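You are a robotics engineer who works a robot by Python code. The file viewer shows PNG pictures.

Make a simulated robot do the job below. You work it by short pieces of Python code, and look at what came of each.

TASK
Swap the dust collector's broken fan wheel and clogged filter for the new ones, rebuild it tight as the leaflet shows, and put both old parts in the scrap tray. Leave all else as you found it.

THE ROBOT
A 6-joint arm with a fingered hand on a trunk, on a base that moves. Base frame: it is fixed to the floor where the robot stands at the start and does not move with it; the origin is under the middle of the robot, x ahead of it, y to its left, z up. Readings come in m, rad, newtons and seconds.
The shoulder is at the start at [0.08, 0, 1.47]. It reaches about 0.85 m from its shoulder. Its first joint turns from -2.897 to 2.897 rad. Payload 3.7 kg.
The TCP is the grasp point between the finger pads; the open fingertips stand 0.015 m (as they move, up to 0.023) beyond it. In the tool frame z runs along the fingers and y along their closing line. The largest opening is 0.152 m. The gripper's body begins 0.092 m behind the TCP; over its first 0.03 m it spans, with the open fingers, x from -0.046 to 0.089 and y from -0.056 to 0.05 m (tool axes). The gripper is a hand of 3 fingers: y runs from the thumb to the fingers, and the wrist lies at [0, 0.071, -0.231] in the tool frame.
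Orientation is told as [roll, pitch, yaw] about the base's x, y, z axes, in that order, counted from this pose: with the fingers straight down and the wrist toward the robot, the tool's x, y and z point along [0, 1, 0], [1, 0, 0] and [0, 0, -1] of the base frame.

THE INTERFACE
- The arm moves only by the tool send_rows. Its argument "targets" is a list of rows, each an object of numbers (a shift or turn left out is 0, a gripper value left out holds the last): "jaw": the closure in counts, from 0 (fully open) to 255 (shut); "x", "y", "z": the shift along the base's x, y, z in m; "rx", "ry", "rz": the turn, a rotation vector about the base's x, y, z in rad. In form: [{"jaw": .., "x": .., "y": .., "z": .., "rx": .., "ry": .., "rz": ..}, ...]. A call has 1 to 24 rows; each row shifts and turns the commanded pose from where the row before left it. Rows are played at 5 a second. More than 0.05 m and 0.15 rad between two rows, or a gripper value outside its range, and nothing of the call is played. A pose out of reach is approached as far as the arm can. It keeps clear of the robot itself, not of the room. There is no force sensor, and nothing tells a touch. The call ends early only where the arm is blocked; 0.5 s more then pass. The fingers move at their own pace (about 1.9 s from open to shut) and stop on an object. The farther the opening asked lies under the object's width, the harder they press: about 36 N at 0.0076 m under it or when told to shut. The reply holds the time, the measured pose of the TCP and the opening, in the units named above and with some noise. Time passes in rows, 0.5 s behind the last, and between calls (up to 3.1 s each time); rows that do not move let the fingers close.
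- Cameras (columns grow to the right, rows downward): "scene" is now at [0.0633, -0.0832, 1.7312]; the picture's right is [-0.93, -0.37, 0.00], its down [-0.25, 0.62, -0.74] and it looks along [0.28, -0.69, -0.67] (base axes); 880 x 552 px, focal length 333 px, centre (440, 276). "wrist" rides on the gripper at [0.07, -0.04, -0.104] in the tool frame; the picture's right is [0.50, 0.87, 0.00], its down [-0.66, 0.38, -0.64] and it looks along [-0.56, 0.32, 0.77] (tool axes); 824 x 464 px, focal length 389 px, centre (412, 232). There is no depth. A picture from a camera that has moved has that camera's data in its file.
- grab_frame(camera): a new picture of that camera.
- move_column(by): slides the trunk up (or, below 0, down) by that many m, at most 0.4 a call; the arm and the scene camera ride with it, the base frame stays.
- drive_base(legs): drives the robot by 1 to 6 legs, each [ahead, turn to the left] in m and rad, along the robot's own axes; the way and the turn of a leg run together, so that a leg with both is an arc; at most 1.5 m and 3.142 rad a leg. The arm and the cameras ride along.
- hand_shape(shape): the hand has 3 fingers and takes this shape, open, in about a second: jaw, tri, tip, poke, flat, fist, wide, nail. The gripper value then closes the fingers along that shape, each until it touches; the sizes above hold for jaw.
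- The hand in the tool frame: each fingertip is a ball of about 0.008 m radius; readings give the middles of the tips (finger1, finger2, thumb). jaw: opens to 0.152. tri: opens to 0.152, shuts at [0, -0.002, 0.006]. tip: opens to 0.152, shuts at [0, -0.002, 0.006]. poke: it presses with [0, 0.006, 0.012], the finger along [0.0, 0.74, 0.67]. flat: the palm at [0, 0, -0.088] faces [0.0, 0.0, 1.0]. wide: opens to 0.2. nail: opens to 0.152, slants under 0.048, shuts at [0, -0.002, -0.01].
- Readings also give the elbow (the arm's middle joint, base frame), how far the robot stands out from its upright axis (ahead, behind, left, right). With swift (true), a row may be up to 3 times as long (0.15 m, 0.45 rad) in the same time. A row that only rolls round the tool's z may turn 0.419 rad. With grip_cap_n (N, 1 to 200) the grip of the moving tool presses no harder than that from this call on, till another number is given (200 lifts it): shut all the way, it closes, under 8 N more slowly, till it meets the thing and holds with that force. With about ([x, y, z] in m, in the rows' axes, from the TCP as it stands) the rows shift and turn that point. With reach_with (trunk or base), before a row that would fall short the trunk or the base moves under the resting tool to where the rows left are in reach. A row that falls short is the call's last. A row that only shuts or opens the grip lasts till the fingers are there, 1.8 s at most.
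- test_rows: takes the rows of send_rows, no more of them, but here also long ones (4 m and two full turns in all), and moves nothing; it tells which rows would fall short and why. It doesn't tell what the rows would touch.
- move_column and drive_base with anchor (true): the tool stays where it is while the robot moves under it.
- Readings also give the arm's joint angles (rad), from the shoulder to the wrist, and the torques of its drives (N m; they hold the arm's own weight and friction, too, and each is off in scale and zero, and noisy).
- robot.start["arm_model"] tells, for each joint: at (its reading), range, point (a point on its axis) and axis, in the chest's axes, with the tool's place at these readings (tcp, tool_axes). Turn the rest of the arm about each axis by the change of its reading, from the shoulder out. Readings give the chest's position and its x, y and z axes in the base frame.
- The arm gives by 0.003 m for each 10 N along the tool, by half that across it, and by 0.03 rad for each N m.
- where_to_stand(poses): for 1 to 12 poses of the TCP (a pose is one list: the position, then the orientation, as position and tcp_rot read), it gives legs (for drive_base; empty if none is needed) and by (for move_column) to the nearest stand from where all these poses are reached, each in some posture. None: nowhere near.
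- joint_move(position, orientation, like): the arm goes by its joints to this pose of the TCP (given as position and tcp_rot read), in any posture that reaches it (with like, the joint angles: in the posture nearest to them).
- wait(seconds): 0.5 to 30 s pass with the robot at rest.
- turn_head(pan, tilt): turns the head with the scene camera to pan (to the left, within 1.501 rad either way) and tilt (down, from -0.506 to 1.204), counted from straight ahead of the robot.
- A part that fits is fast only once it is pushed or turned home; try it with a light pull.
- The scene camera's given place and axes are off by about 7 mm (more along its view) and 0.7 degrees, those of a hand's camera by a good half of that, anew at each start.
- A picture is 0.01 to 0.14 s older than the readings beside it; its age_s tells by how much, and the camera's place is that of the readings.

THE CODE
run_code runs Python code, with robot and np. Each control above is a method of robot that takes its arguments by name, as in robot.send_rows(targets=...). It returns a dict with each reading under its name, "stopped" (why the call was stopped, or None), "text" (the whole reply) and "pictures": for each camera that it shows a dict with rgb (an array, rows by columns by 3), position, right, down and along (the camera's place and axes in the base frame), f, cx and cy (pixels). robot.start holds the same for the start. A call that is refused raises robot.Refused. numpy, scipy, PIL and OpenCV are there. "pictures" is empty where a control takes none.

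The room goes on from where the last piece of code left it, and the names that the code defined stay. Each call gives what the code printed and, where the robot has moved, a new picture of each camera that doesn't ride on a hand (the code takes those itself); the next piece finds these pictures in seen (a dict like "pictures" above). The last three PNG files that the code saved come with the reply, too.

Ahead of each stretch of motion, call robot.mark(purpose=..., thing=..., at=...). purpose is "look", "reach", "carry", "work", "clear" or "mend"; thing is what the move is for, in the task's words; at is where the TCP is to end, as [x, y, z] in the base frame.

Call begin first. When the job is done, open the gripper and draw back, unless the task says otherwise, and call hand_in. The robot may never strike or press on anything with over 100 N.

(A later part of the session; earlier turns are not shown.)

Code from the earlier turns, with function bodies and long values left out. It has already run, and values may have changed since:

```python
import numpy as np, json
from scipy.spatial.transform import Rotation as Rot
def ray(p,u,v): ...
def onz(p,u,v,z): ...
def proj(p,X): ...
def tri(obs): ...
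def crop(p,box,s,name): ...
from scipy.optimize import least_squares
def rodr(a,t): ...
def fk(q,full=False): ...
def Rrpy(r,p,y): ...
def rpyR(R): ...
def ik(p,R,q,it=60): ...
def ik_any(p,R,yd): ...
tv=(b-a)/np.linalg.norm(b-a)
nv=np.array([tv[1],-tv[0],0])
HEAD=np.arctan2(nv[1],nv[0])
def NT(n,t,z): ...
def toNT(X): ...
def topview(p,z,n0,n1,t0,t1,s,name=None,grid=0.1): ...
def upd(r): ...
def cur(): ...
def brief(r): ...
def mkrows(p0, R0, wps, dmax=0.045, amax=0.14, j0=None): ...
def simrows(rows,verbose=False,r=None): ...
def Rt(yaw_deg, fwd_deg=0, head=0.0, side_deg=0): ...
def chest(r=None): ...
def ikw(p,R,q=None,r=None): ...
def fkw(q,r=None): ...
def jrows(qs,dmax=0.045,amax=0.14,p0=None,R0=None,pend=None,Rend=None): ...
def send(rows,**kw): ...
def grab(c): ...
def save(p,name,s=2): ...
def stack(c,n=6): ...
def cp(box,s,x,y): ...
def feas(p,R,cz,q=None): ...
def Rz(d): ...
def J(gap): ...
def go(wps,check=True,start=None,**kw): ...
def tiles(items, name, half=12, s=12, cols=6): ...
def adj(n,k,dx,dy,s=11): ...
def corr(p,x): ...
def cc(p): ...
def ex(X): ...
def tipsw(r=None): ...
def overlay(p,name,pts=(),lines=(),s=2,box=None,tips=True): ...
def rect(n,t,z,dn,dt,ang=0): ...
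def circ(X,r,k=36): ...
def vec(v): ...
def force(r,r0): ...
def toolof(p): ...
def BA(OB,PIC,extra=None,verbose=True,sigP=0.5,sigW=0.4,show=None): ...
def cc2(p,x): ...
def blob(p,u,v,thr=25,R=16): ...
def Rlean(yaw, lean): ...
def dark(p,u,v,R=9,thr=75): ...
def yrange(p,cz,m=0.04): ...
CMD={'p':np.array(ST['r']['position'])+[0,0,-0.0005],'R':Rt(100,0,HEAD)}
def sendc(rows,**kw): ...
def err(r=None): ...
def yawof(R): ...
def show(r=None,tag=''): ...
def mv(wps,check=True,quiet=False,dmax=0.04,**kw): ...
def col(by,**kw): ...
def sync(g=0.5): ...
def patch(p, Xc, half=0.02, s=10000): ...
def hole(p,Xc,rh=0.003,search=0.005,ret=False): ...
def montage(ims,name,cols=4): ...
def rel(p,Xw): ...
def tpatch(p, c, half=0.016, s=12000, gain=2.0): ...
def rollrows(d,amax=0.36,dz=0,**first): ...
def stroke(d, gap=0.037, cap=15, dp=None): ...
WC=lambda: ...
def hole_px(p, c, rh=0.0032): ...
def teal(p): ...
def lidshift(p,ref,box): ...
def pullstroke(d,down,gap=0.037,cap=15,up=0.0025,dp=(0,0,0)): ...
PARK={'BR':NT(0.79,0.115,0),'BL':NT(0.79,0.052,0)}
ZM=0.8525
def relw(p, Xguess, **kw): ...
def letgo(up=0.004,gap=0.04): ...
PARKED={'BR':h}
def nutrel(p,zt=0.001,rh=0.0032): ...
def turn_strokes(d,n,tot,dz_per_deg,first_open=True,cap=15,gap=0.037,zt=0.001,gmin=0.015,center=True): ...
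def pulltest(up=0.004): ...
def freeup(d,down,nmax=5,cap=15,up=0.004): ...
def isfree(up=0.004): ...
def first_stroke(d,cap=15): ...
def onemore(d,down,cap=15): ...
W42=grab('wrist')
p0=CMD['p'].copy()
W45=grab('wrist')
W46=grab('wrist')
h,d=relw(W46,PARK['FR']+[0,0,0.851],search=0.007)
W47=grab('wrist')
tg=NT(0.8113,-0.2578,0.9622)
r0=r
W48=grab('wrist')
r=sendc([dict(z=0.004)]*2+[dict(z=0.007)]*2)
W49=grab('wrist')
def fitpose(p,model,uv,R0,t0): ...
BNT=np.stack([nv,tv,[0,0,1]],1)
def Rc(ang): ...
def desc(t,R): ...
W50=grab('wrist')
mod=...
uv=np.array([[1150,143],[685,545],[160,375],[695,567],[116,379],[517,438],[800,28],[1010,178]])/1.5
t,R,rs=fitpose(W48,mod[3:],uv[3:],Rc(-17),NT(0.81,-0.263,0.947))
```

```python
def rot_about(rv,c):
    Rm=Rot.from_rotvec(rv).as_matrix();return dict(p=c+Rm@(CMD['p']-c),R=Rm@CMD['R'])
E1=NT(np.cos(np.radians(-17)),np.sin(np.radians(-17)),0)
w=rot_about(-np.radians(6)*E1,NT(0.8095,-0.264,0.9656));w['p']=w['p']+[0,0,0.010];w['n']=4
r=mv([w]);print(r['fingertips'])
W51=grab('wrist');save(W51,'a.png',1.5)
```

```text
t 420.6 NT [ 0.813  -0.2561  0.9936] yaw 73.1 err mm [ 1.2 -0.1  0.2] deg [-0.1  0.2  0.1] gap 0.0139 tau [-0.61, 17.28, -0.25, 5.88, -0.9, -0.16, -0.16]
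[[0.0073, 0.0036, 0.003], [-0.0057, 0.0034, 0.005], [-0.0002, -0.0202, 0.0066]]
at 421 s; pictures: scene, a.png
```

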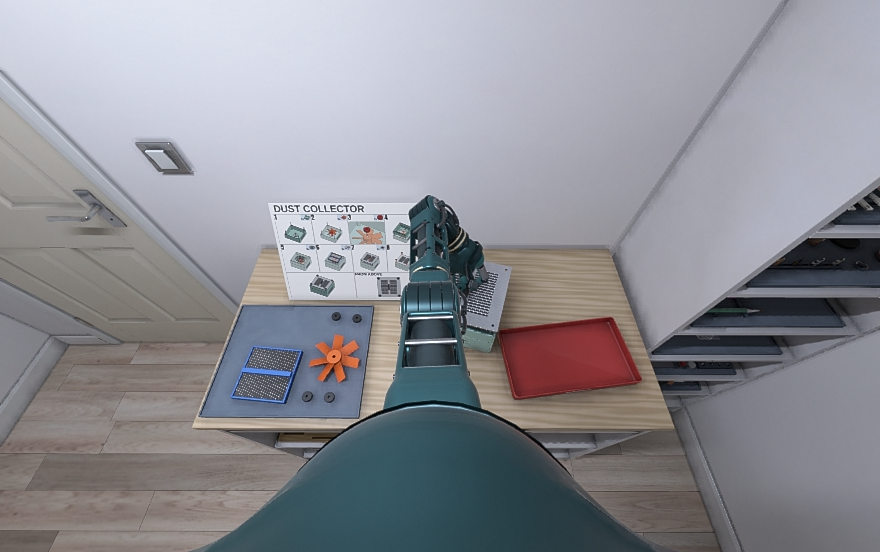

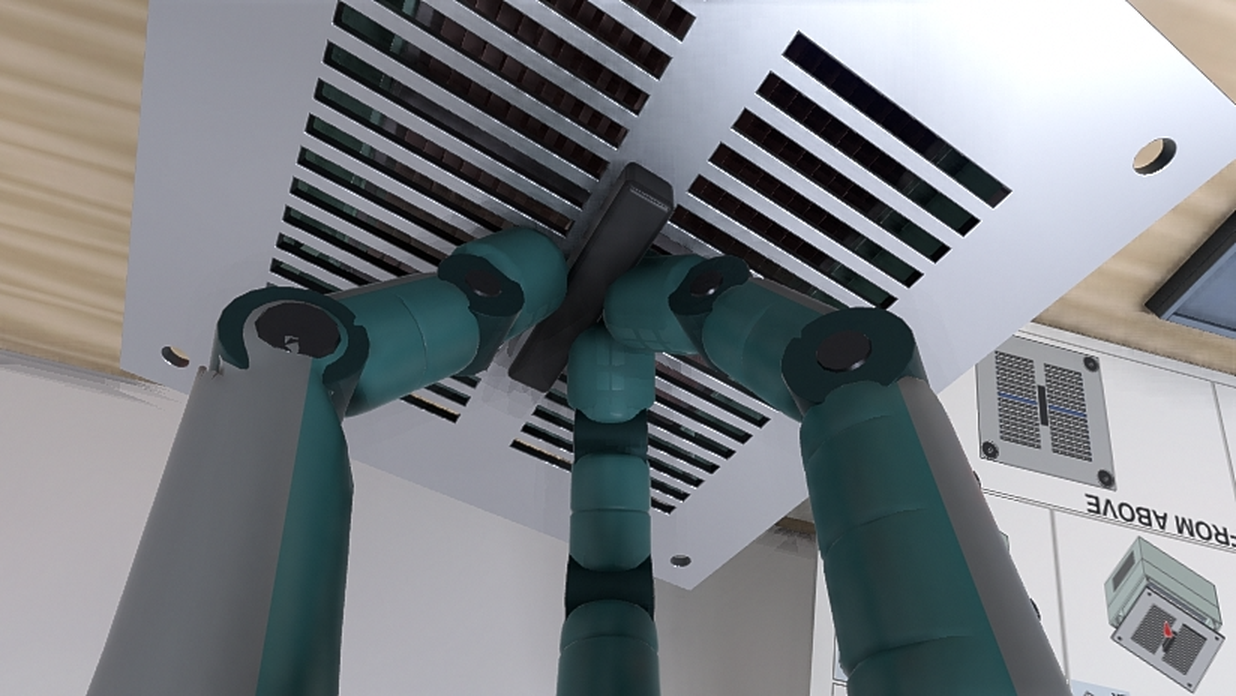

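```python
uv=np.array([[1155,156],[680,561],[175,356],[692,589],[120,368],[511,446],[798,32],[1012,190]])/1.5
t,R,rs=fitpose(W51,mod,uv,Rc(-17),NT(0.81,-0.263,0.975));print(desc(t,R),rs)
tt,Rr=toolof(W51);LIDH=(Rr.T@(t-tt),Rr.T@R);print(LIDH[0])
def tcp_for(inh,t,R): Rw=R@inh[1].T;return dict(p=t-Rw@inh[0],R=Rw)
wps=[tcp_for(LIDH,NT(0.77,-0.26,0.98),Rc(-12)),tcp_for(LIDH,NT(0.65,-0.253,0.978),Rc(6)),tcp_for(LIDH,NT(0.568,-0.25,0.972),Rc(8)),tcp_for(LIDH,NT(0.562,-0.25,0.93),Rc(3)),tcp_for(LIDH,NT(0.57,-0.25,0.865),Rc(0))]
rows,pe,Re=mkrows(CMD['p'],CMD['R'],wps,dmax=0.03);print(len(rows),simrows(rows));print(robot.test_rows(targets=rows)['text'])
```

```text
pos [ 0.8094 -0.2661  0.9771] ang -17.3 tilt(front up, left up) -1.9 -2.1 [-0.   0.4  0.3  0.2 -0.7  1.1 -1.9 -0.5  2.   0.  -1.4  0.9  1.2 -1.  -0.4 -0.6]
[ 0.0004 -0.007   0.0169]
15 (array([-0.1309, -0.0724,  0.    ,  1.6809, -0.7708, -1.7075, -1.5352]), np.float64(4.797201804412774e-05))
every row is in reach
fingertips at the last pose, as now bent (base frame): [[0.462, -0.403, 0.878], [0.474, -0.408, 0.876], [0.462, -0.428, 0.877]]
at 421 s; pictures: scene
```

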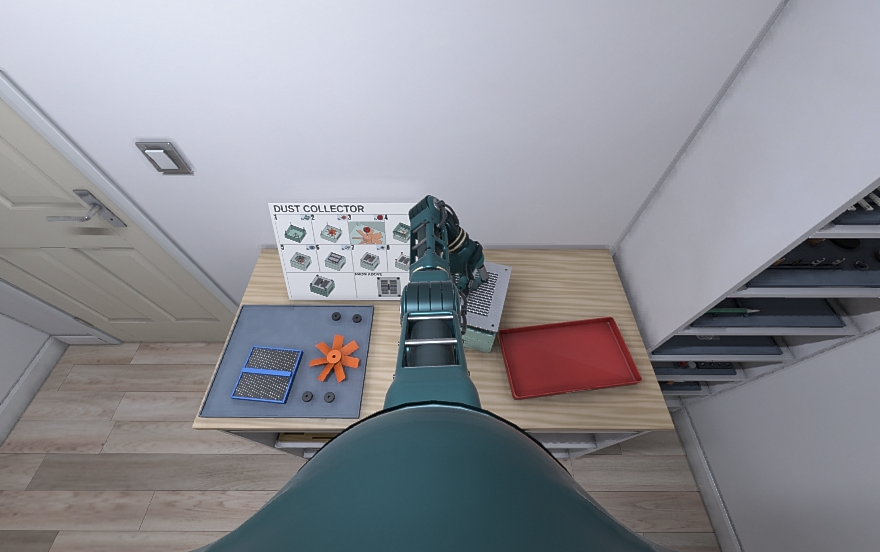

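```python
r=mv(wps,dmax=0.025);print(r['fingertips'])
W52=grab('wrist');save(W52,'a.png',1.5)
```

```text
t 424.3 NT [ 0.574  -0.2419  0.8796] yaw 91.0 err mm [ 3.2 -0.1 -1.7] deg [0.1 0.4 0.2] gap 0.0139 tau [0.23, 5.5, -0.27, 6.58, -0.92, 0.22, -0.27]
[[0.0073, 0.0036, 0.003], [-0.0057, 0.0034, 0.005], [-0.0002, -0.0202, 0.0066]]
at 424 s; pictures: scene, a.png
```

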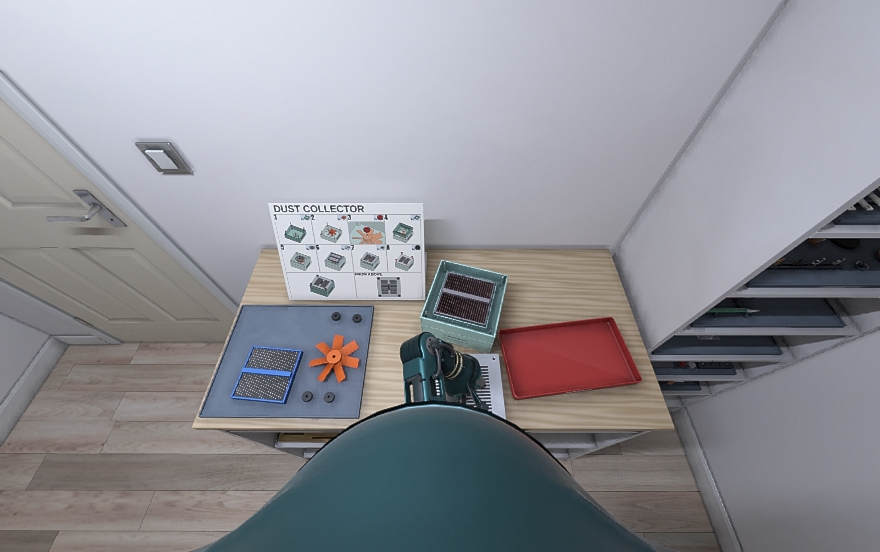

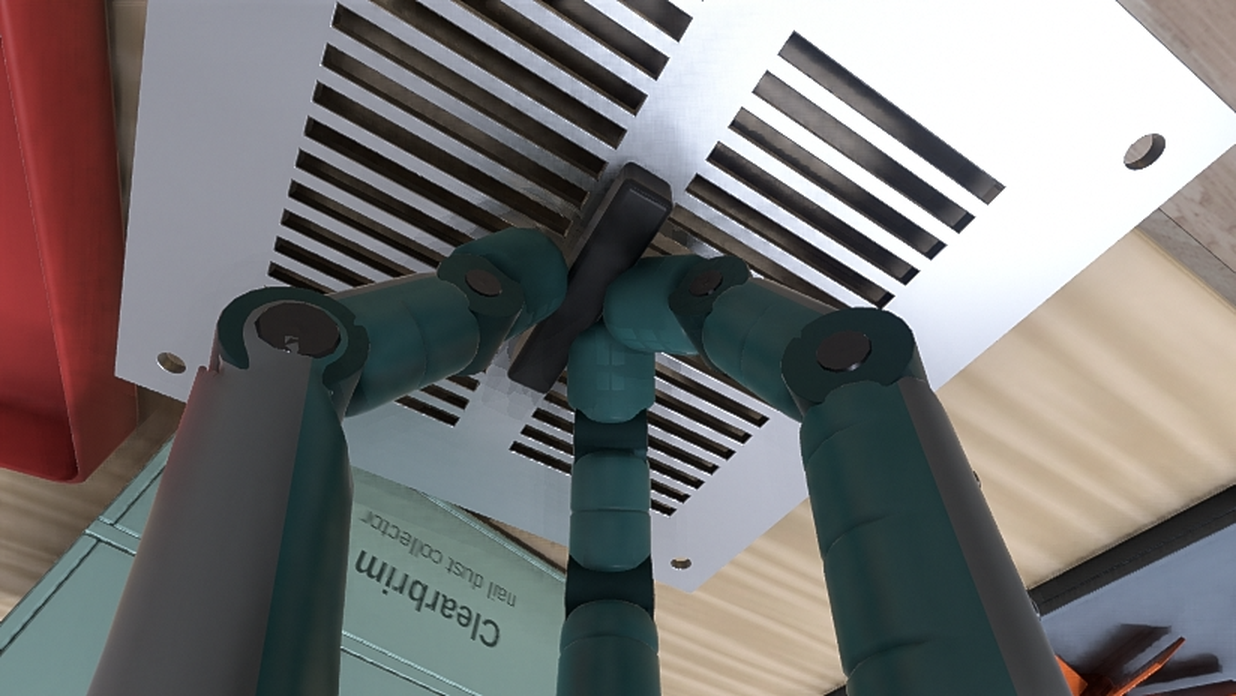

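```python
P12=stack('scene',4)
p0=CMD['p'].copy();p0[2]=0.852
r=mv([dict(p=p0,n=5)]);W53=grab('wrist')
robot.mark(purpose='clear',thing='lid',at=list(map(float,p0+[0,0,0.05])))
r=sendc([dict(z=0.001),dict(jaw=J(0.045))]);show(r)
r=mv([dict(p=p0+[0,0,0.045],n=3)]);W54=grab('wrist');save(W54,'a.png',1.5)
crop(P12,(410,245,520,360),10,'b.png')
```

```text
t 425.5 NT [ 0.5731 -0.242   0.8515] yaw 91.0 err mm [ 2.2 -0.2 -0.5] deg [-0.5 -0.   0.2] gap 0.014 tau [-0.39, 6.1, -0.25, 5.54, -0.77, 0.23, -0.1]
 t 427.1 NT [ 0.5734 -0.2426  0.8514] yaw 91.0 err mm [ 2.5 -0.7 -1.6] deg [-0.6 -0.1  0.3] gap 0.0458 tau [0.1, 4.97, -0.36, 5.16, -0.58, 0.13, -0.19]
 t 428.1 NT [ 0.5725 -0.2438  0.8957] yaw 91.0 err mm [ 1.7 -2.  -1.3] deg [-0.6 -0.1  0.3] gap 0.0458 tau [-0.16, 4.71, -0.11, 5.16, -0.61, 0.14, -0.22]
at 428 s; pictures: scene, a.png, b.png
```

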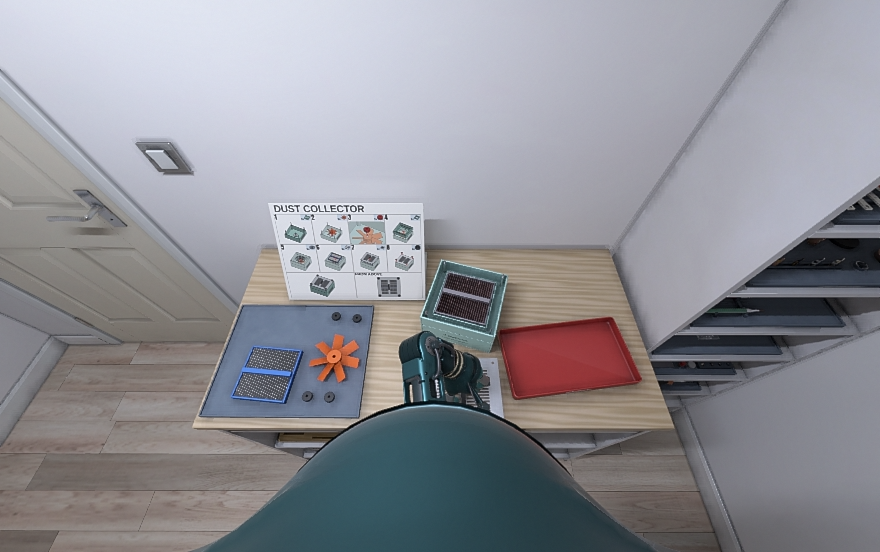

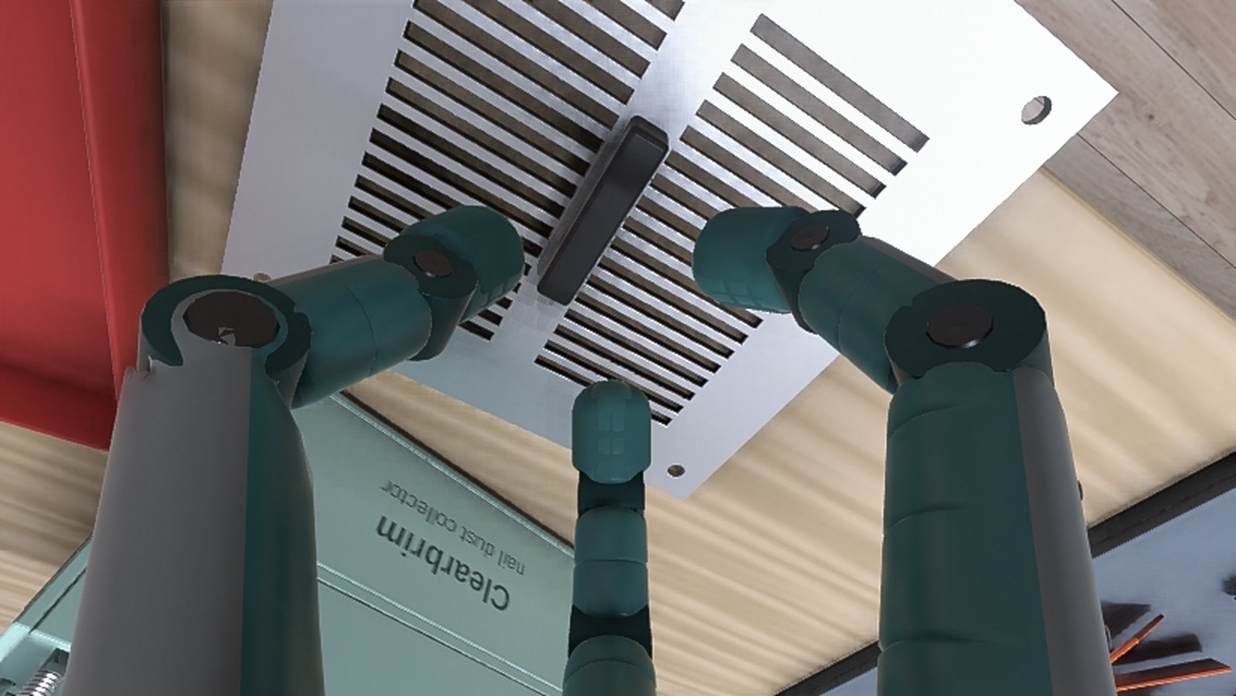

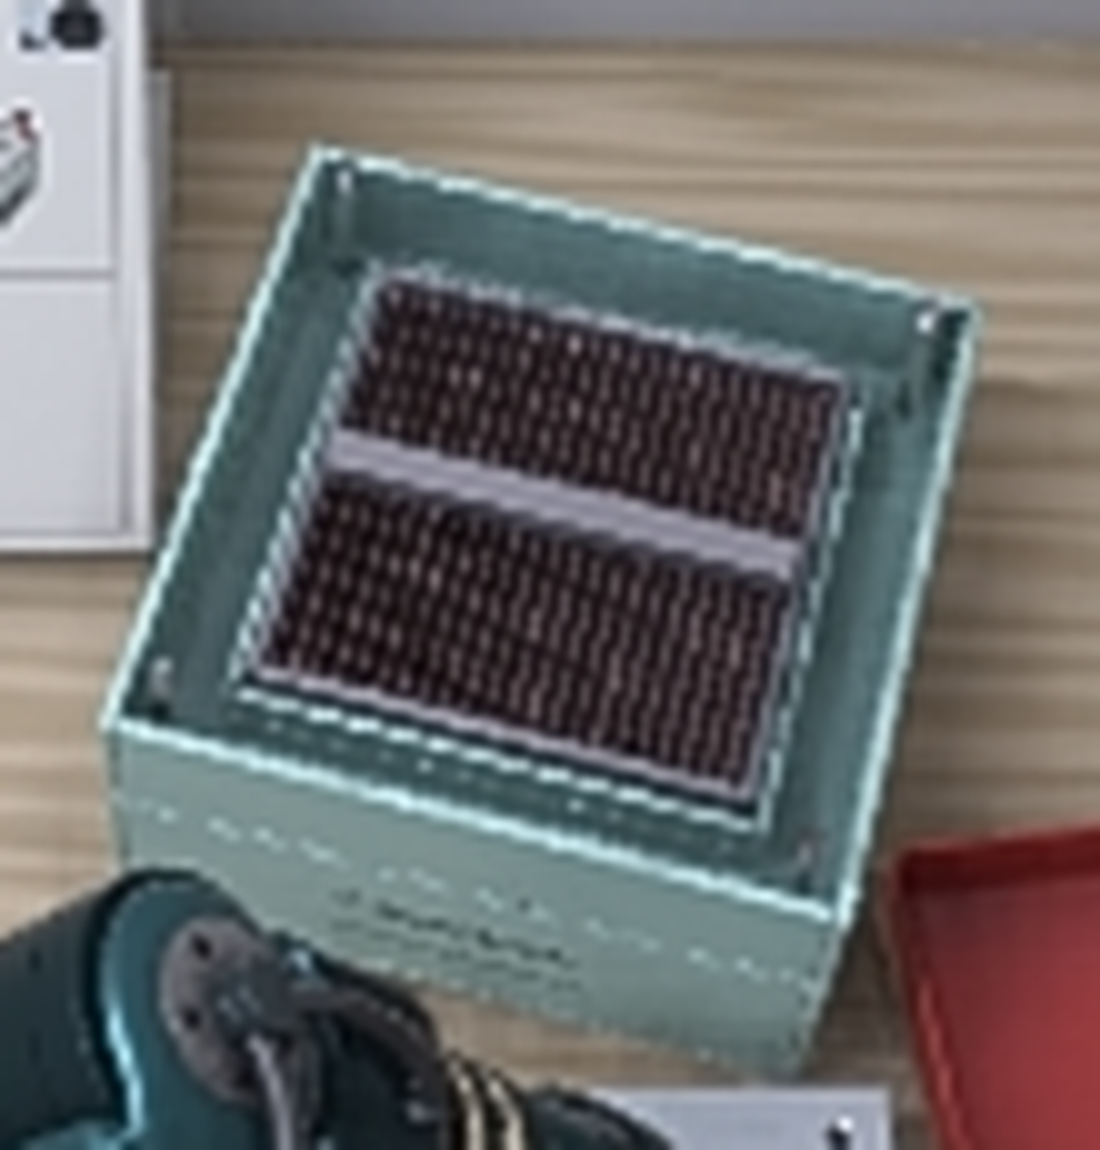

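```python
uv=np.array([[1036,110],[676,471],[686,500],[1118,93],[536,361],[762,14],[930,141]])/1.5
t,R,rs=fitpose(W54,[mod[0],mod[1],mod[3],[-.0985,.0985,0]]+mod[5:],uv,Rc(0),NT(0.57,-0.25,0.837));print(desc(t,R),rs);LIDP=(t,R)
C0=NT(0.8107,-0.2626,0);CA=-17.0
robot.mark(purpose='reach',thing='clogged filter',at=list(map(float,C0+[0,0,0.94])))
r=mv([dict(p=NT(0.59,-0.245,0.96),R=Rt(112,0,HEAD)),dict(p=NT(0.68,-0.25,1.02),R=Rt(135,0,HEAD)),dict(p=NT(0.79,-0.26,1.03),R=Rt(155,0,HEAD),jaw=J(0.05))],dmax=0.04)
W55=stack('wrist',2)
r=mv([dict(p=NT(0.806,-0.261,0.975),R=Rt(160,0,HEAD),n=4)])
W56=stack('wrist',2);save(W55,'a.png');save(W56,'b.png')
```

```text
pos [ 0.5737 -0.25    0.8325] ang 0.7 tilt(front up, left up) 0.6 1.7 [ 2.2  1.   1.2  0.6 -0.3 -0.7 -1.6  1.2 -0.2  0.2 -1.  -0.4  0.1 -2.1]
 t 431.1 NT [ 0.791  -0.2608  1.0266] yaw 154.9 err mm [ 1.  -0.8 -3.4] deg [-0.2 -0.1 -0.1] gap 0.0495 tau [-0.33, 12.57, -0.25, 5.7, -0.24, 0.82, -0.16]
 t 432.7 NT [ 0.805  -0.2611  0.9731] yaw 159.8 err mm [-1.  -0.1 -1.9] deg [-0.2 -0.  -0.2] gap 0.0495 tau [-0.09, 12.29, -0.29, 6.43, -0.16, 0.79, -0.15]
at 433 s; pictures: scene, a.png, b.png
```

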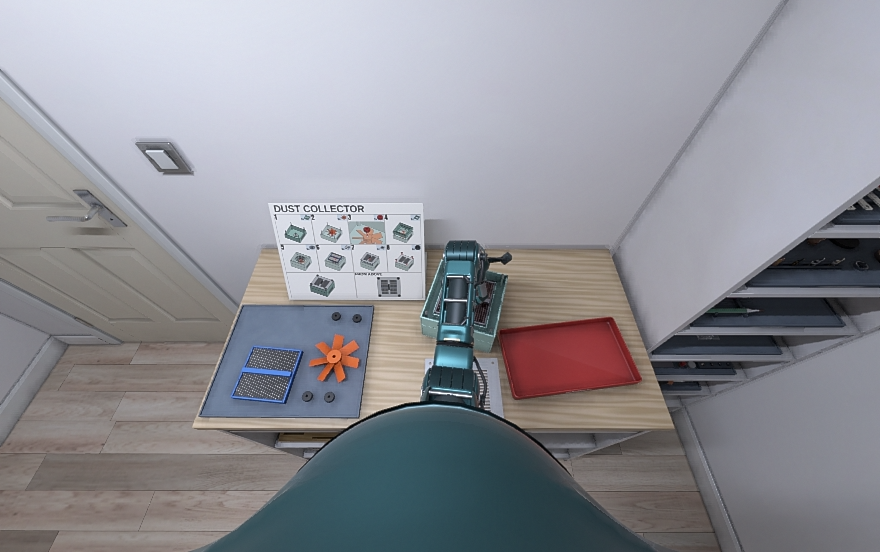

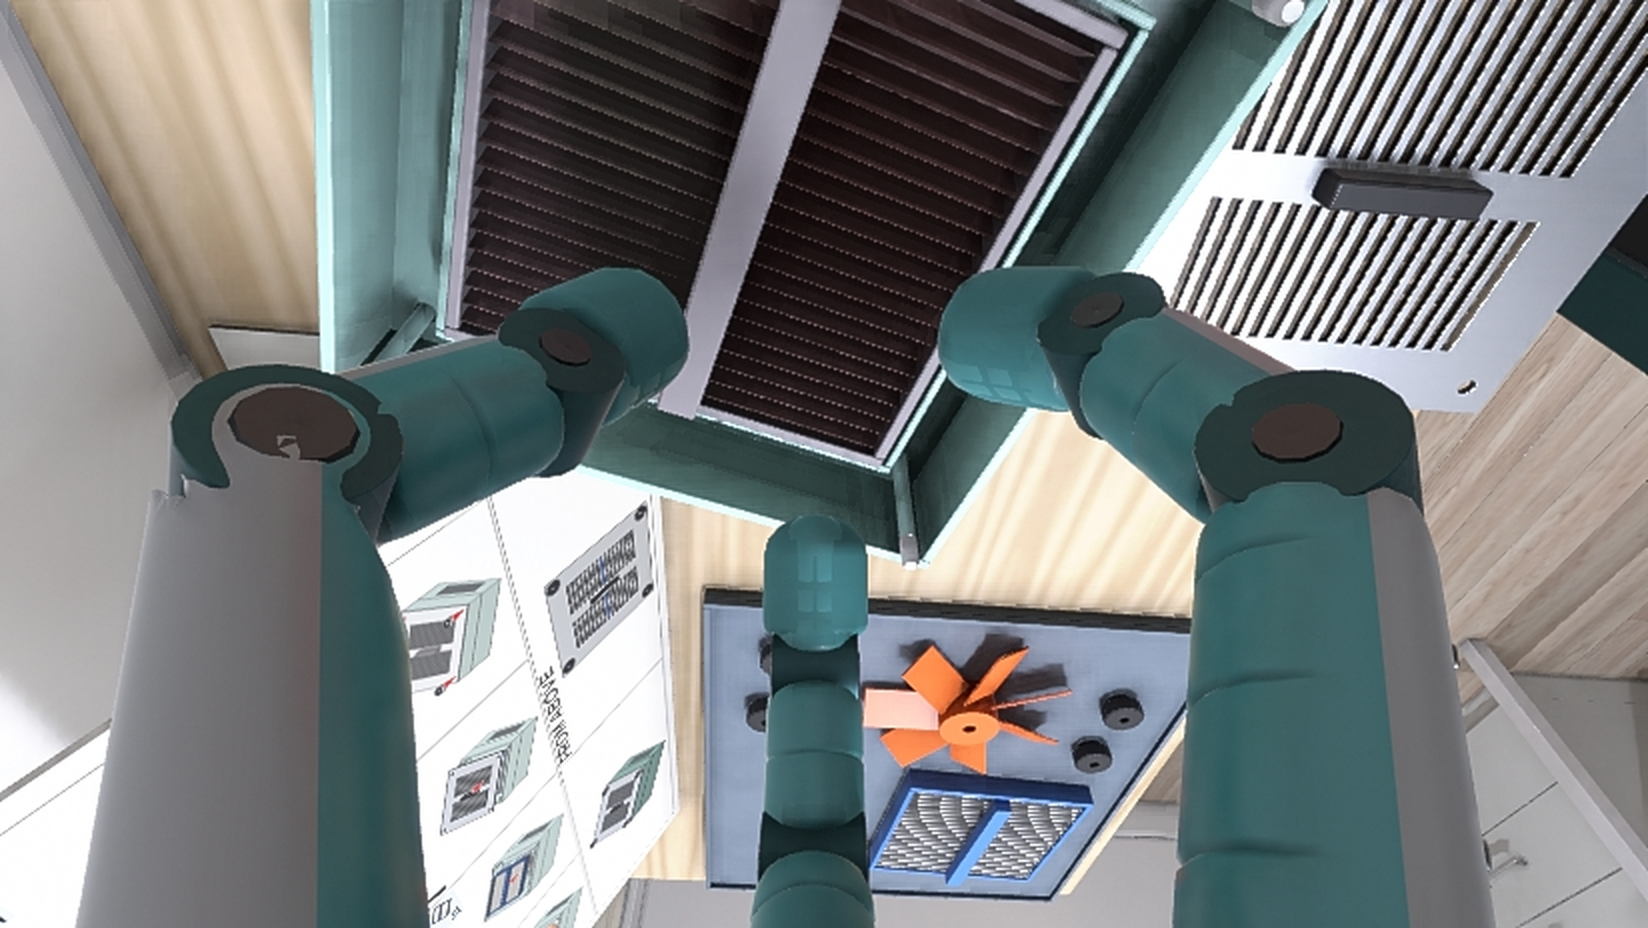

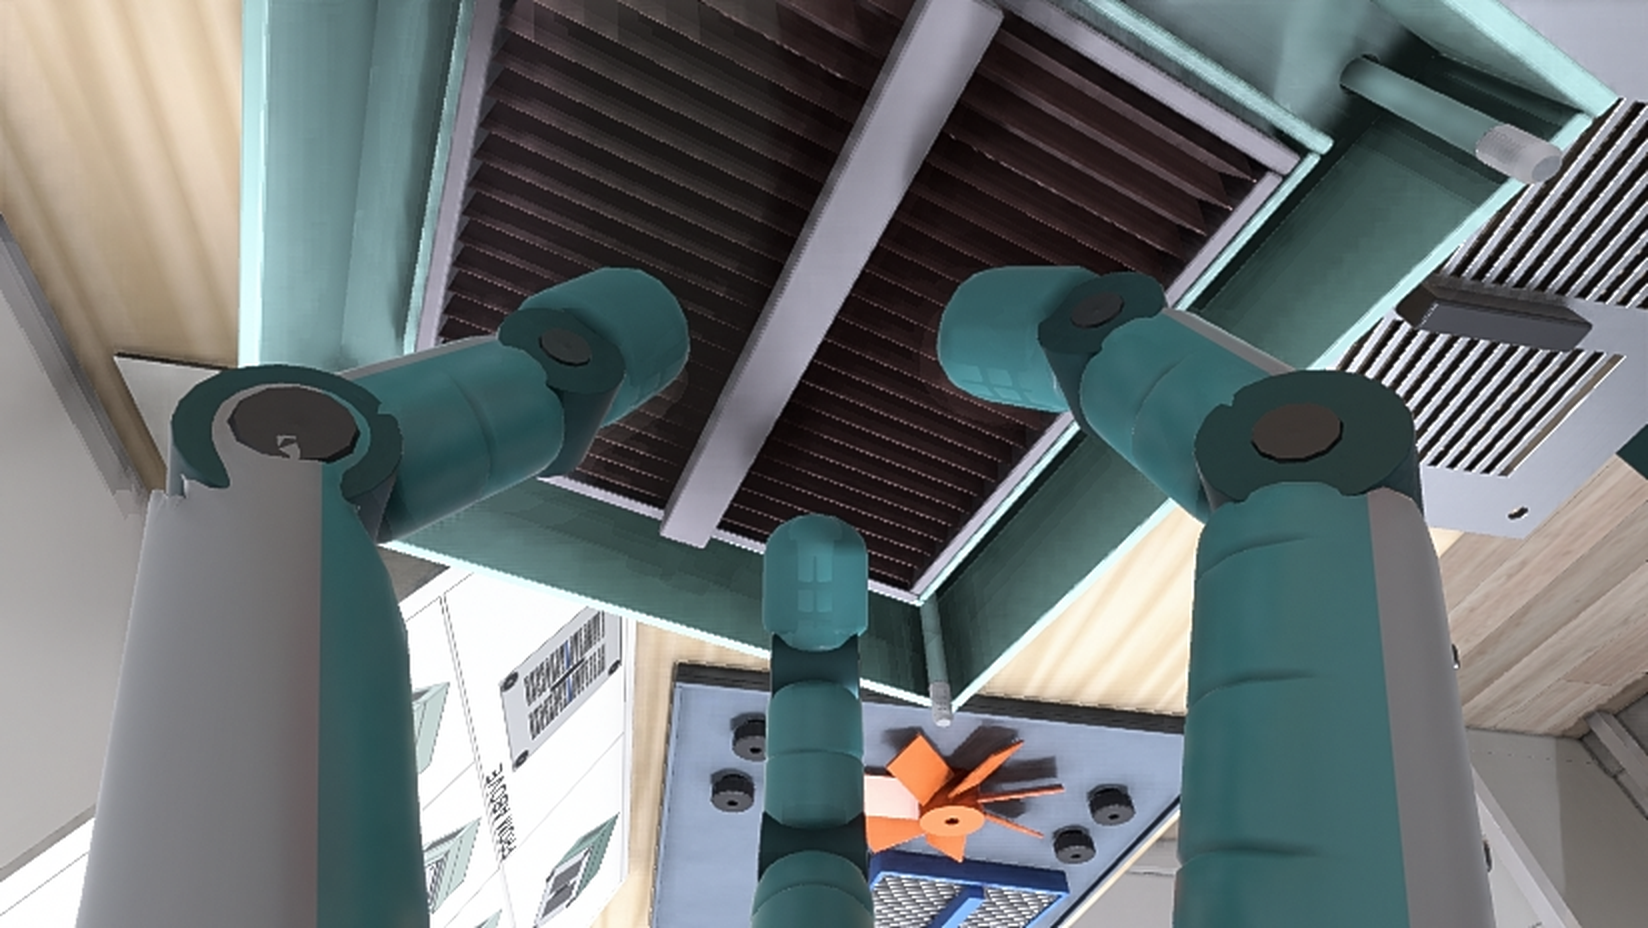

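```python
def toC(X,c=None,a=None):
    c=C0 if c is None else c;a=CA if a is None else a
    v=Rc(a).T@(np.array(X)-np.array([c[0],c[1],0]));return v
def fromC(v,c=None,a=None):
    c=C0 if c is None else c;a=CA if a is None else a
    return Rc(a)@np.array(v,float)+np.array([c[0],c[1],0])
b=(410,245)
F_={'barL1':[(659,408),(664,535),cp(b,10,335,428)],'barL2':[(694,418),(705,547),cp(b,10,322,463)],'sockFR':[(1156,18),(1334,141),cp(b,10,765,832)],'filtFR':[(1130,32),(1302,158),cp(b,10,752,800)],
'studFR':[(1292,11),(1547,167),cp(b,10,808,845)],'studFL':[(911,565),(943,721),cp(b,10,163,667)],'sockFL':[(886,475),(921,607),cp(b,10,225,690)],'frameFL':[(928,570),(957,712),cp(b,10,98,725)]}
for k,(a,b_,c) in F_.items():
    Xp,rs=tri([(cc(W55),a[0]/2,a[1]/2),(cc(W56),b_[0]/2,b_[1]/2),(cc(P12),*c)]);print(k,toC(Xp),np.array(rs).tolist())
for z in (0.935,0.94,0.943): print(z,[toC(onz(cc(W56),u/2,v/2,z)) for u,v in((664,535),(705,547),(1003,15),(930,0))])
for z in (0.90,0.905,0.91): print(z,toC(onz(cc(W56),1360/2,76/2,z)))
```

```text
barL1 [0.0041 0.0663 0.9414] [[-0.8, 1.4], [-1.9, 0.4], [0.3, 0.6]]
barL2 [-0.0068  0.0669  0.9402] [[-0.6, 1.2], [-1.5, 0.2], [0.3, 0.5]]
sockFR [-0.0742 -0.0738  0.9295] [[-1.3, 1.9], [-0.2, 0.3], [0.4, 0.1]]
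filtFR [-0.0685 -0.0691  0.9339] [[-2.1, 2.7], [-0.1, 0.7], [0.5, 0.2]]
studFR [-0.0876 -0.0853  0.9555] [[-1.5, 3.1], [-2.0, 1.0], [0.6, 0.1]]
studFL [-0.0877  0.0859  0.956 ] [[-0.9, 0.6], [-0.3, 0.5], [0.2, 0.3]]
sockFL [-0.0755  0.0735  0.9291] [[0.1, 0.3], [-1.0, 0.4], [0.2, 0.2]]
frameFL [-0.1023  0.099   0.9421] [[-0.7, 0.4], [-1.2, 1.1], [0.3, 0.5]]
0.935 [array([0.0022, 0.0723, 0.935 ]), array([-0.0088,  0.0717,  0.935 ]), array([-0.0072, -0.0639,  0.935 ]), array([ 0.0043, -0.0604,  0.935 ])]
0.94 [array([0.0031, 0.0671, 0.94  ]), array([-0.0075,  0.0665,  0.94  ]), array([-0.0059, -0.0642,  0.94  ]), array([ 0.0052, -0.0609,  0.94  ])]
0.943 [array([0.0037, 0.064 , 0.943 ]), array([-0.0067,  0.0634,  0.943 ]), array([-0.0051, -0.0644,  0.943 ]), array([ 0.0057, -0.0612,  0.943 ])]
0.9 [-0.089  -0.0856  0.9   ]
0.905 [-0.0856 -0.0853  0.905 ]
0.91 [-0.0822 -0.0849  0.91  ]
at 433 s; pictures: none, as the robot has not moved
```

```python
CMD['p'][2]-=0.001
C0=fromC([-0.0015,0,0])
tg=fromC([-0.009,0,0.9435])
r=mv([dict(p=tg+[0,0,0.012],n=2,jaw=J(0.044),R=Rt(161,0,HEAD)),dict(p=tg,n=3)]);r0=r;print(r['fingertips'])
W57=grab('wrist');save(W57,'a.png',1.5)
```

```text
t 434.0 NT [ 0.8025 -0.2597  0.9472] yaw 161.0 err mm [ 1.9 -0.2  3.7] deg [-0.2 -0.3 -0. ] gap 0.0415 tau [0.4, 10.77, -0.27, 4.5, -0.02, 0.7, -0.14]
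[[0.0272, 0.0146, 0.006], [-0.0261, 0.0149, 0.0058], [-0.0002, -0.0302, 0.0069]]
at 434 s; pictures: scene, a.png
```

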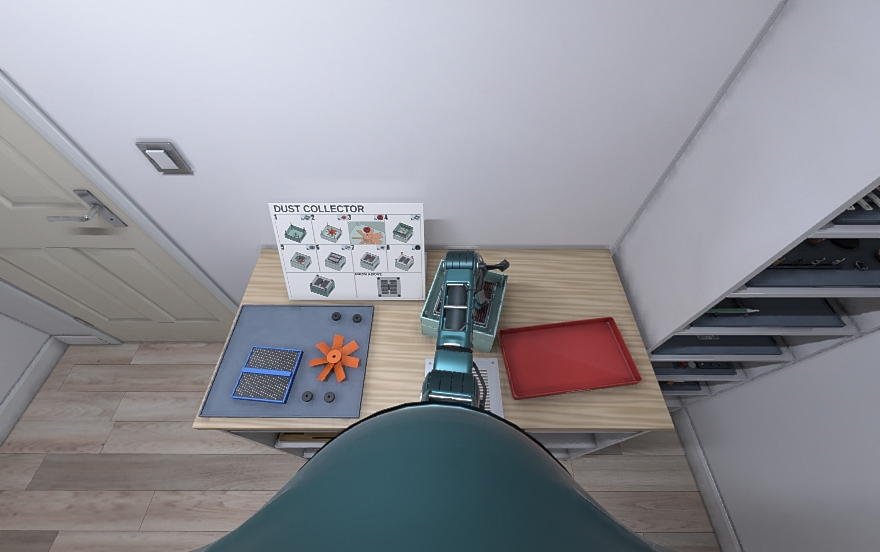

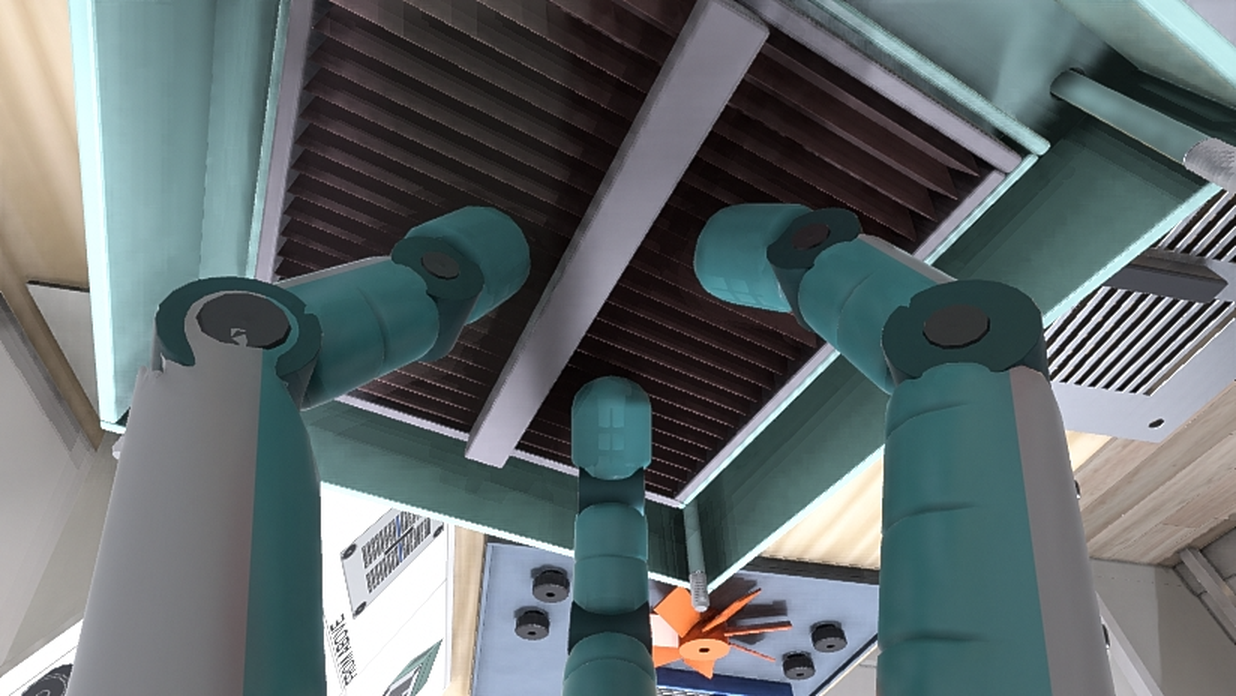

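```python
for k,c in (('barL1',(466,457)),('barL2',(503,467)),('sockFR',(1050,143)),('filtFR',(1022,160))):
    a,b_,c0=F_[k];Xp,rs=tri([(cc(W55),a[0]/2,a[1]/2),(cc(W56),b_[0]/2,b_[1]/2),(cc(W57),c[0]/1.5,c[1]/1.5),(cc(P12),*c0)]);print(k,toC(Xp),np.array(rs).tolist())
crop(W42,(225,255,545,464),4,'a.png');crop(W57,(400,0,560,100),8,'b.png')
print(toNT(toolof(W57)[0]))
```

```text
barL1 [0.0056 0.0664 0.9407] [[-0.7, 0.8], [-1.7, -0.5], [-1.3, 1.9], [0.3, 0.7]]
barL2 [-0.0055  0.0668  0.9397] [[-0.2, 0.8], [-1.0, -0.4], [-2.1, 1.5], [0.3, 0.6]]
sockFR [-0.0725 -0.0744  0.929 ] [[-1.0, 0.1], [0.4, -1.9], [-3.7, 6.5], [0.6, 0.2]]
filtFR [-0.0669 -0.0696  0.9334] [[-1.9, 1.1], [0.3, -1.3], [-3.0, 5.7], [0.7, 0.3]]
[ 0.8017 -0.2616  0.9467]
at 434 s; pictures: a.png, b.png
```

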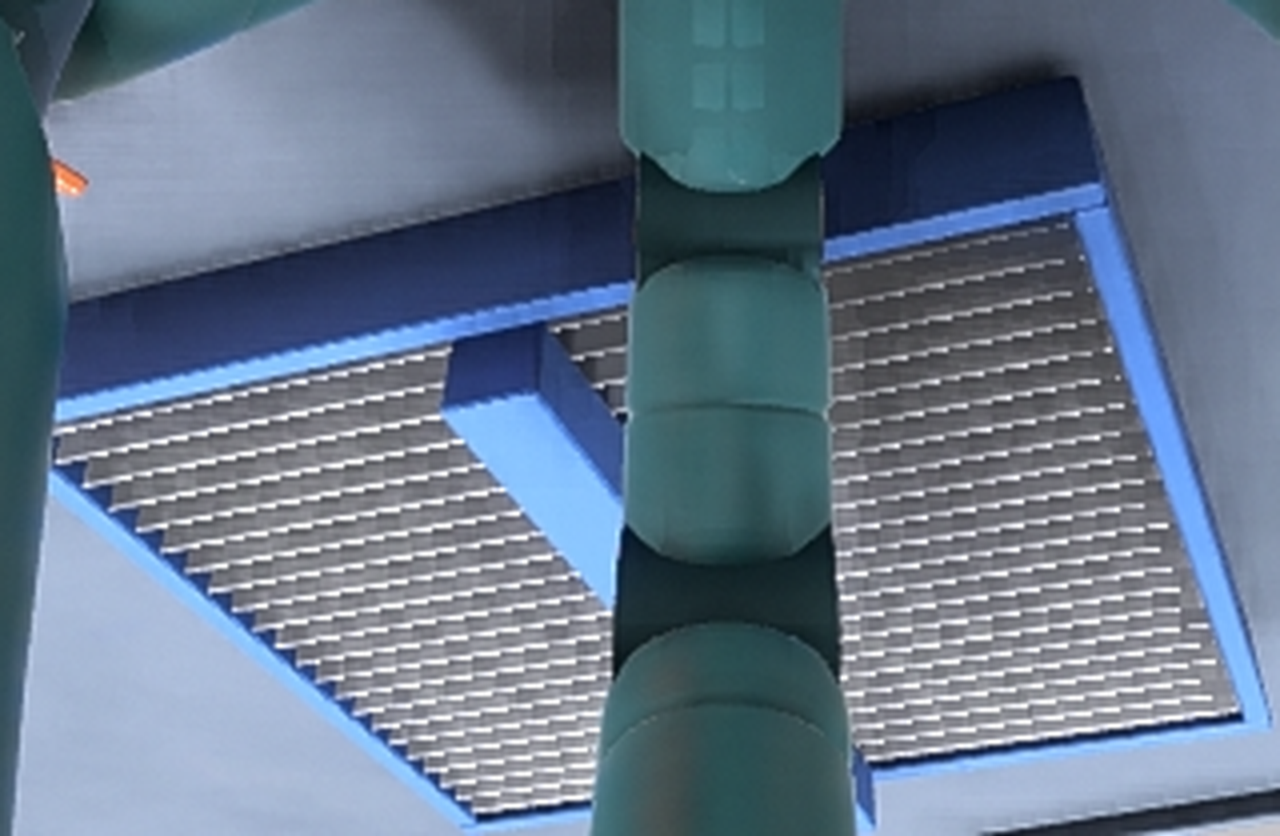

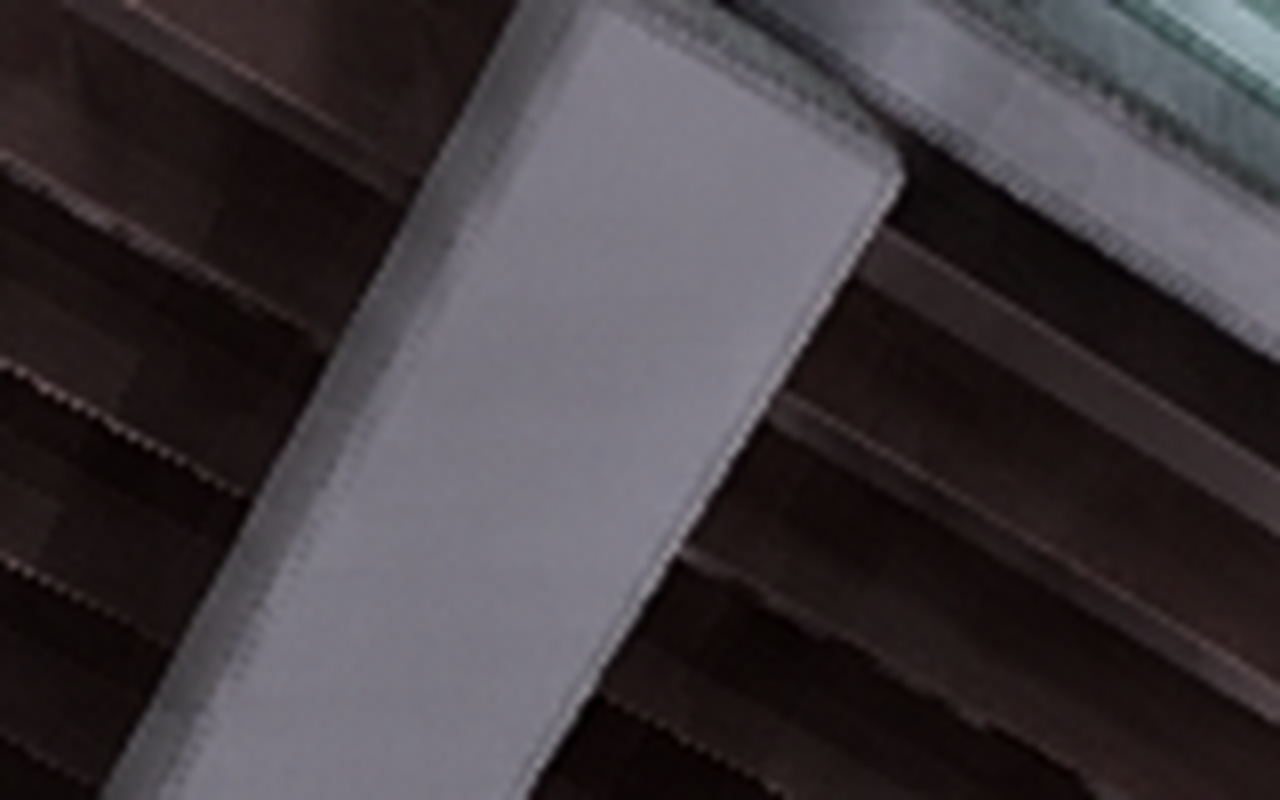

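```python
r=sendc([dict(jaw=255),dict(),dict()],grip_cap_n=6);show(r);print(r['fingertips'])
W58=grab('wrist')
robot.mark(purpose='carry',thing='clogged filter',at=list(map(float,NT(0.69,-0.62,0.87))))
r=sendc([dict(z=0.005)]*3);show(r);print(r['fingertips'])
W59=grab('wrist');save(W58,'a.png',1.5);save(W59,'b.png',1.5)
```

```text
t 435.3 NT [ 0.803  -0.2598  0.9471] yaw 161.0 err mm [ 2.3 -0.3  3.6] deg [-0.2 -0.3 -0. ] gap 0.0165 tau [0.18, 10.29, -0.26, 5.1, -0.12, 0.49, -0.2]
[[0.0124, 0.0066, 0.0061], [-0.0105, 0.0072, 0.0066], [0.0003, -0.0205, 0.0067]]
 t 436.4 NT [ 0.8028 -0.2602  0.9608] yaw 161.0 err mm [ 2.1 -0.6  2.3] deg [-0.2 -0.2 -0. ] gap 0.0127 tau [-0.32, 12.21, -0.27, 6.72, -0.19, 0.76, -0.12]
[[0.006, 0.0035, 0.0054], [-0.0066, 0.0037, 0.0061], [0.0003, -0.0205, 0.0067]]
at 436 s; pictures: scene, a.png, b.png
```

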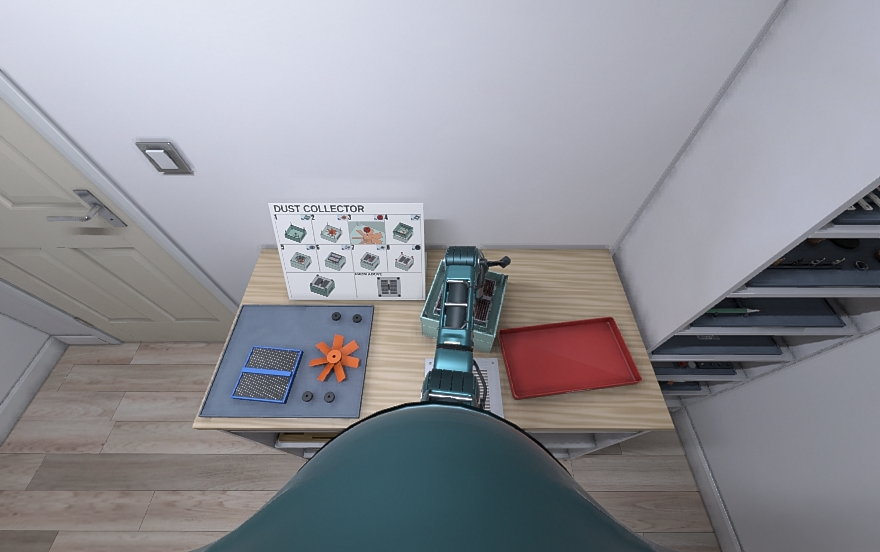

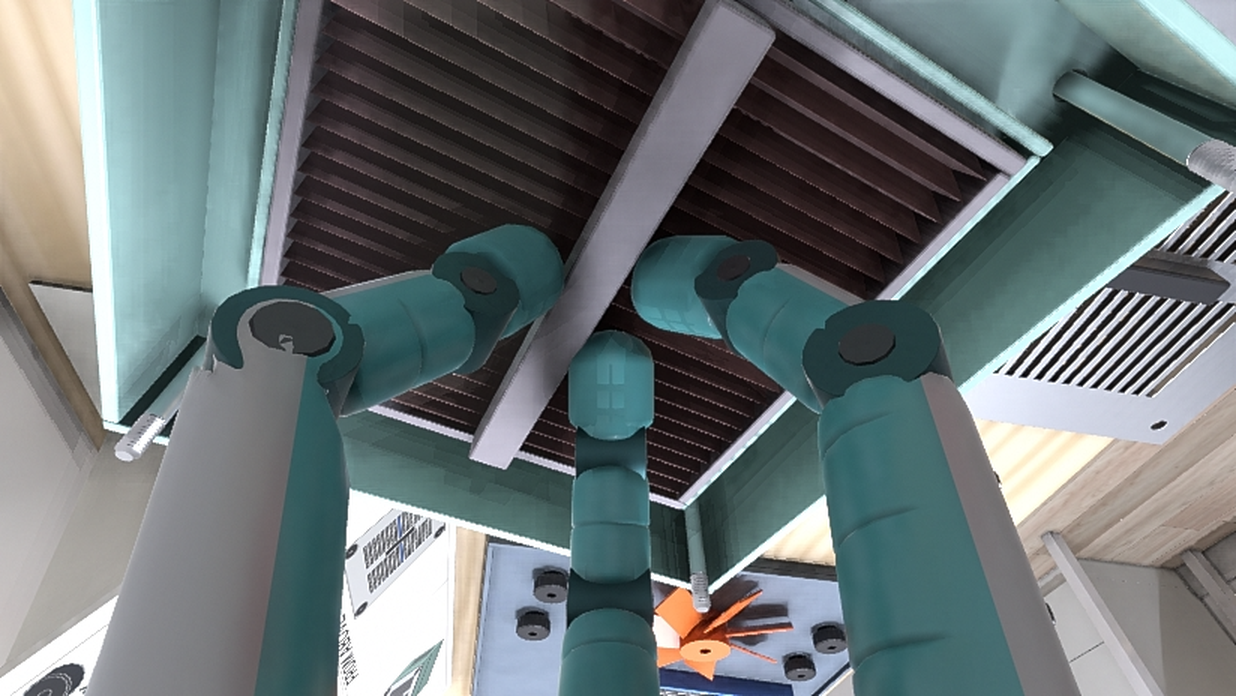

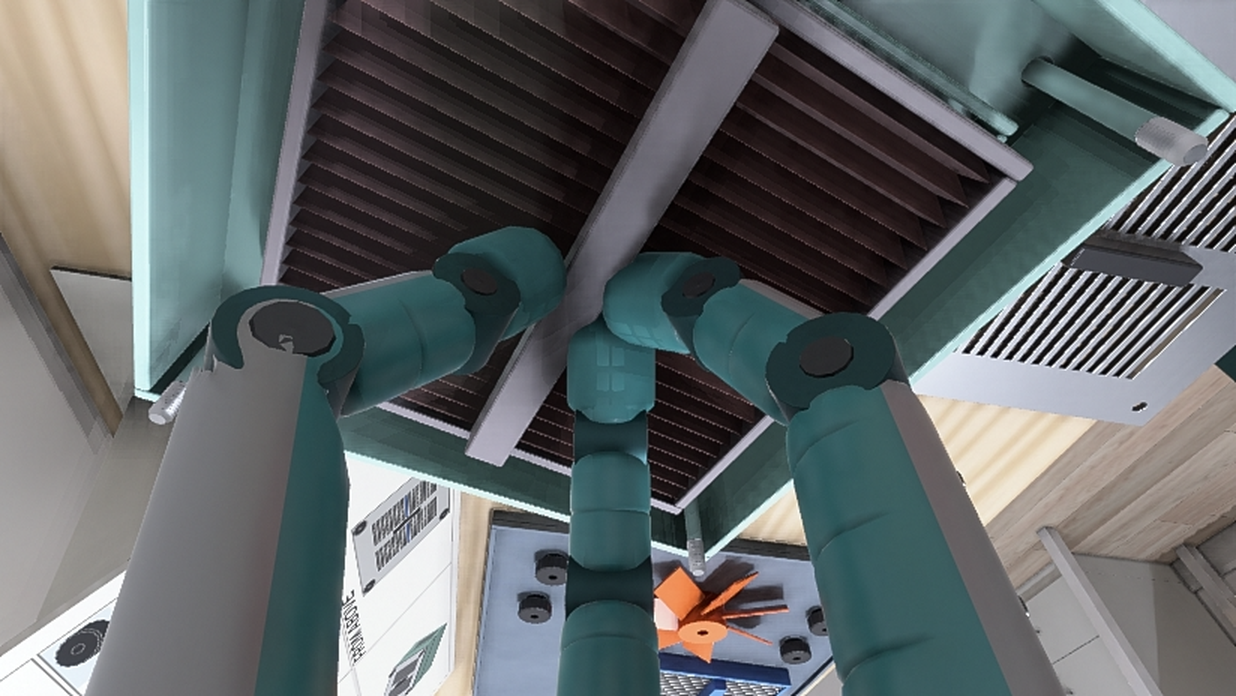

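```python
pT=NT(0.664,-0.444,0)
robot.mark(purpose='carry',thing='clogged filter',at=list(map(float,pT+[0,0,0.867])))
p0=CMD['p'].copy()
r=mv([dict(p=p0+[0,0,0.042],n=3)]);print(r['fingertips']);W60=grab('wrist');save(W60,'a.png',1.2)
assert r['finger_gap']>0.008
r=mv([dict(p=NT(0.74,-0.37,1.0),R=Rt(128,0,HEAD)),dict(p=NT(0.67,-0.46,0.99),R=Rt(98,0,HEAD)),dict(p=NT(0.662,-0.455,0.93),R=Rt(94,0,HEAD)),dict(p=pT+[0,0,0.895],n=2)],dmax=0.03);print(r['fingertips'])
W61=grab('wrist');save(W61,'b.png',1.5)
```

```text
t 437.4 NT [ 0.8026 -0.261   1.0002] yaw 160.8 err mm [ 2.  -1.4 -0.3] deg [-0.1 -0.1 -0.2] gap 0.0126 tau [0.09, 13.39, -0.5, 6.32, -0.09, 0.8, -0.21]
[[0.006, 0.0035, 0.0054], [-0.0066, 0.0037, 0.0061], [0.0003, -0.0205, 0.0067]]
 t 440.5 NT [ 0.6655 -0.442   0.8956] yaw 94.0 err mm [1.5 2.  0.6] deg [-0.1  0.1 -0. ] gap 0.0121 tau [-0.18, 11.2, -0.25, 6.36, -0.53, 0.49, -0.17]
[[0.006, 0.0035, 0.0054], [-0.0066, 0.0037, 0.0061], [0.0003, -0.0205, 0.0067]]
at 441 s; pictures: scene, a.png, b.png
```

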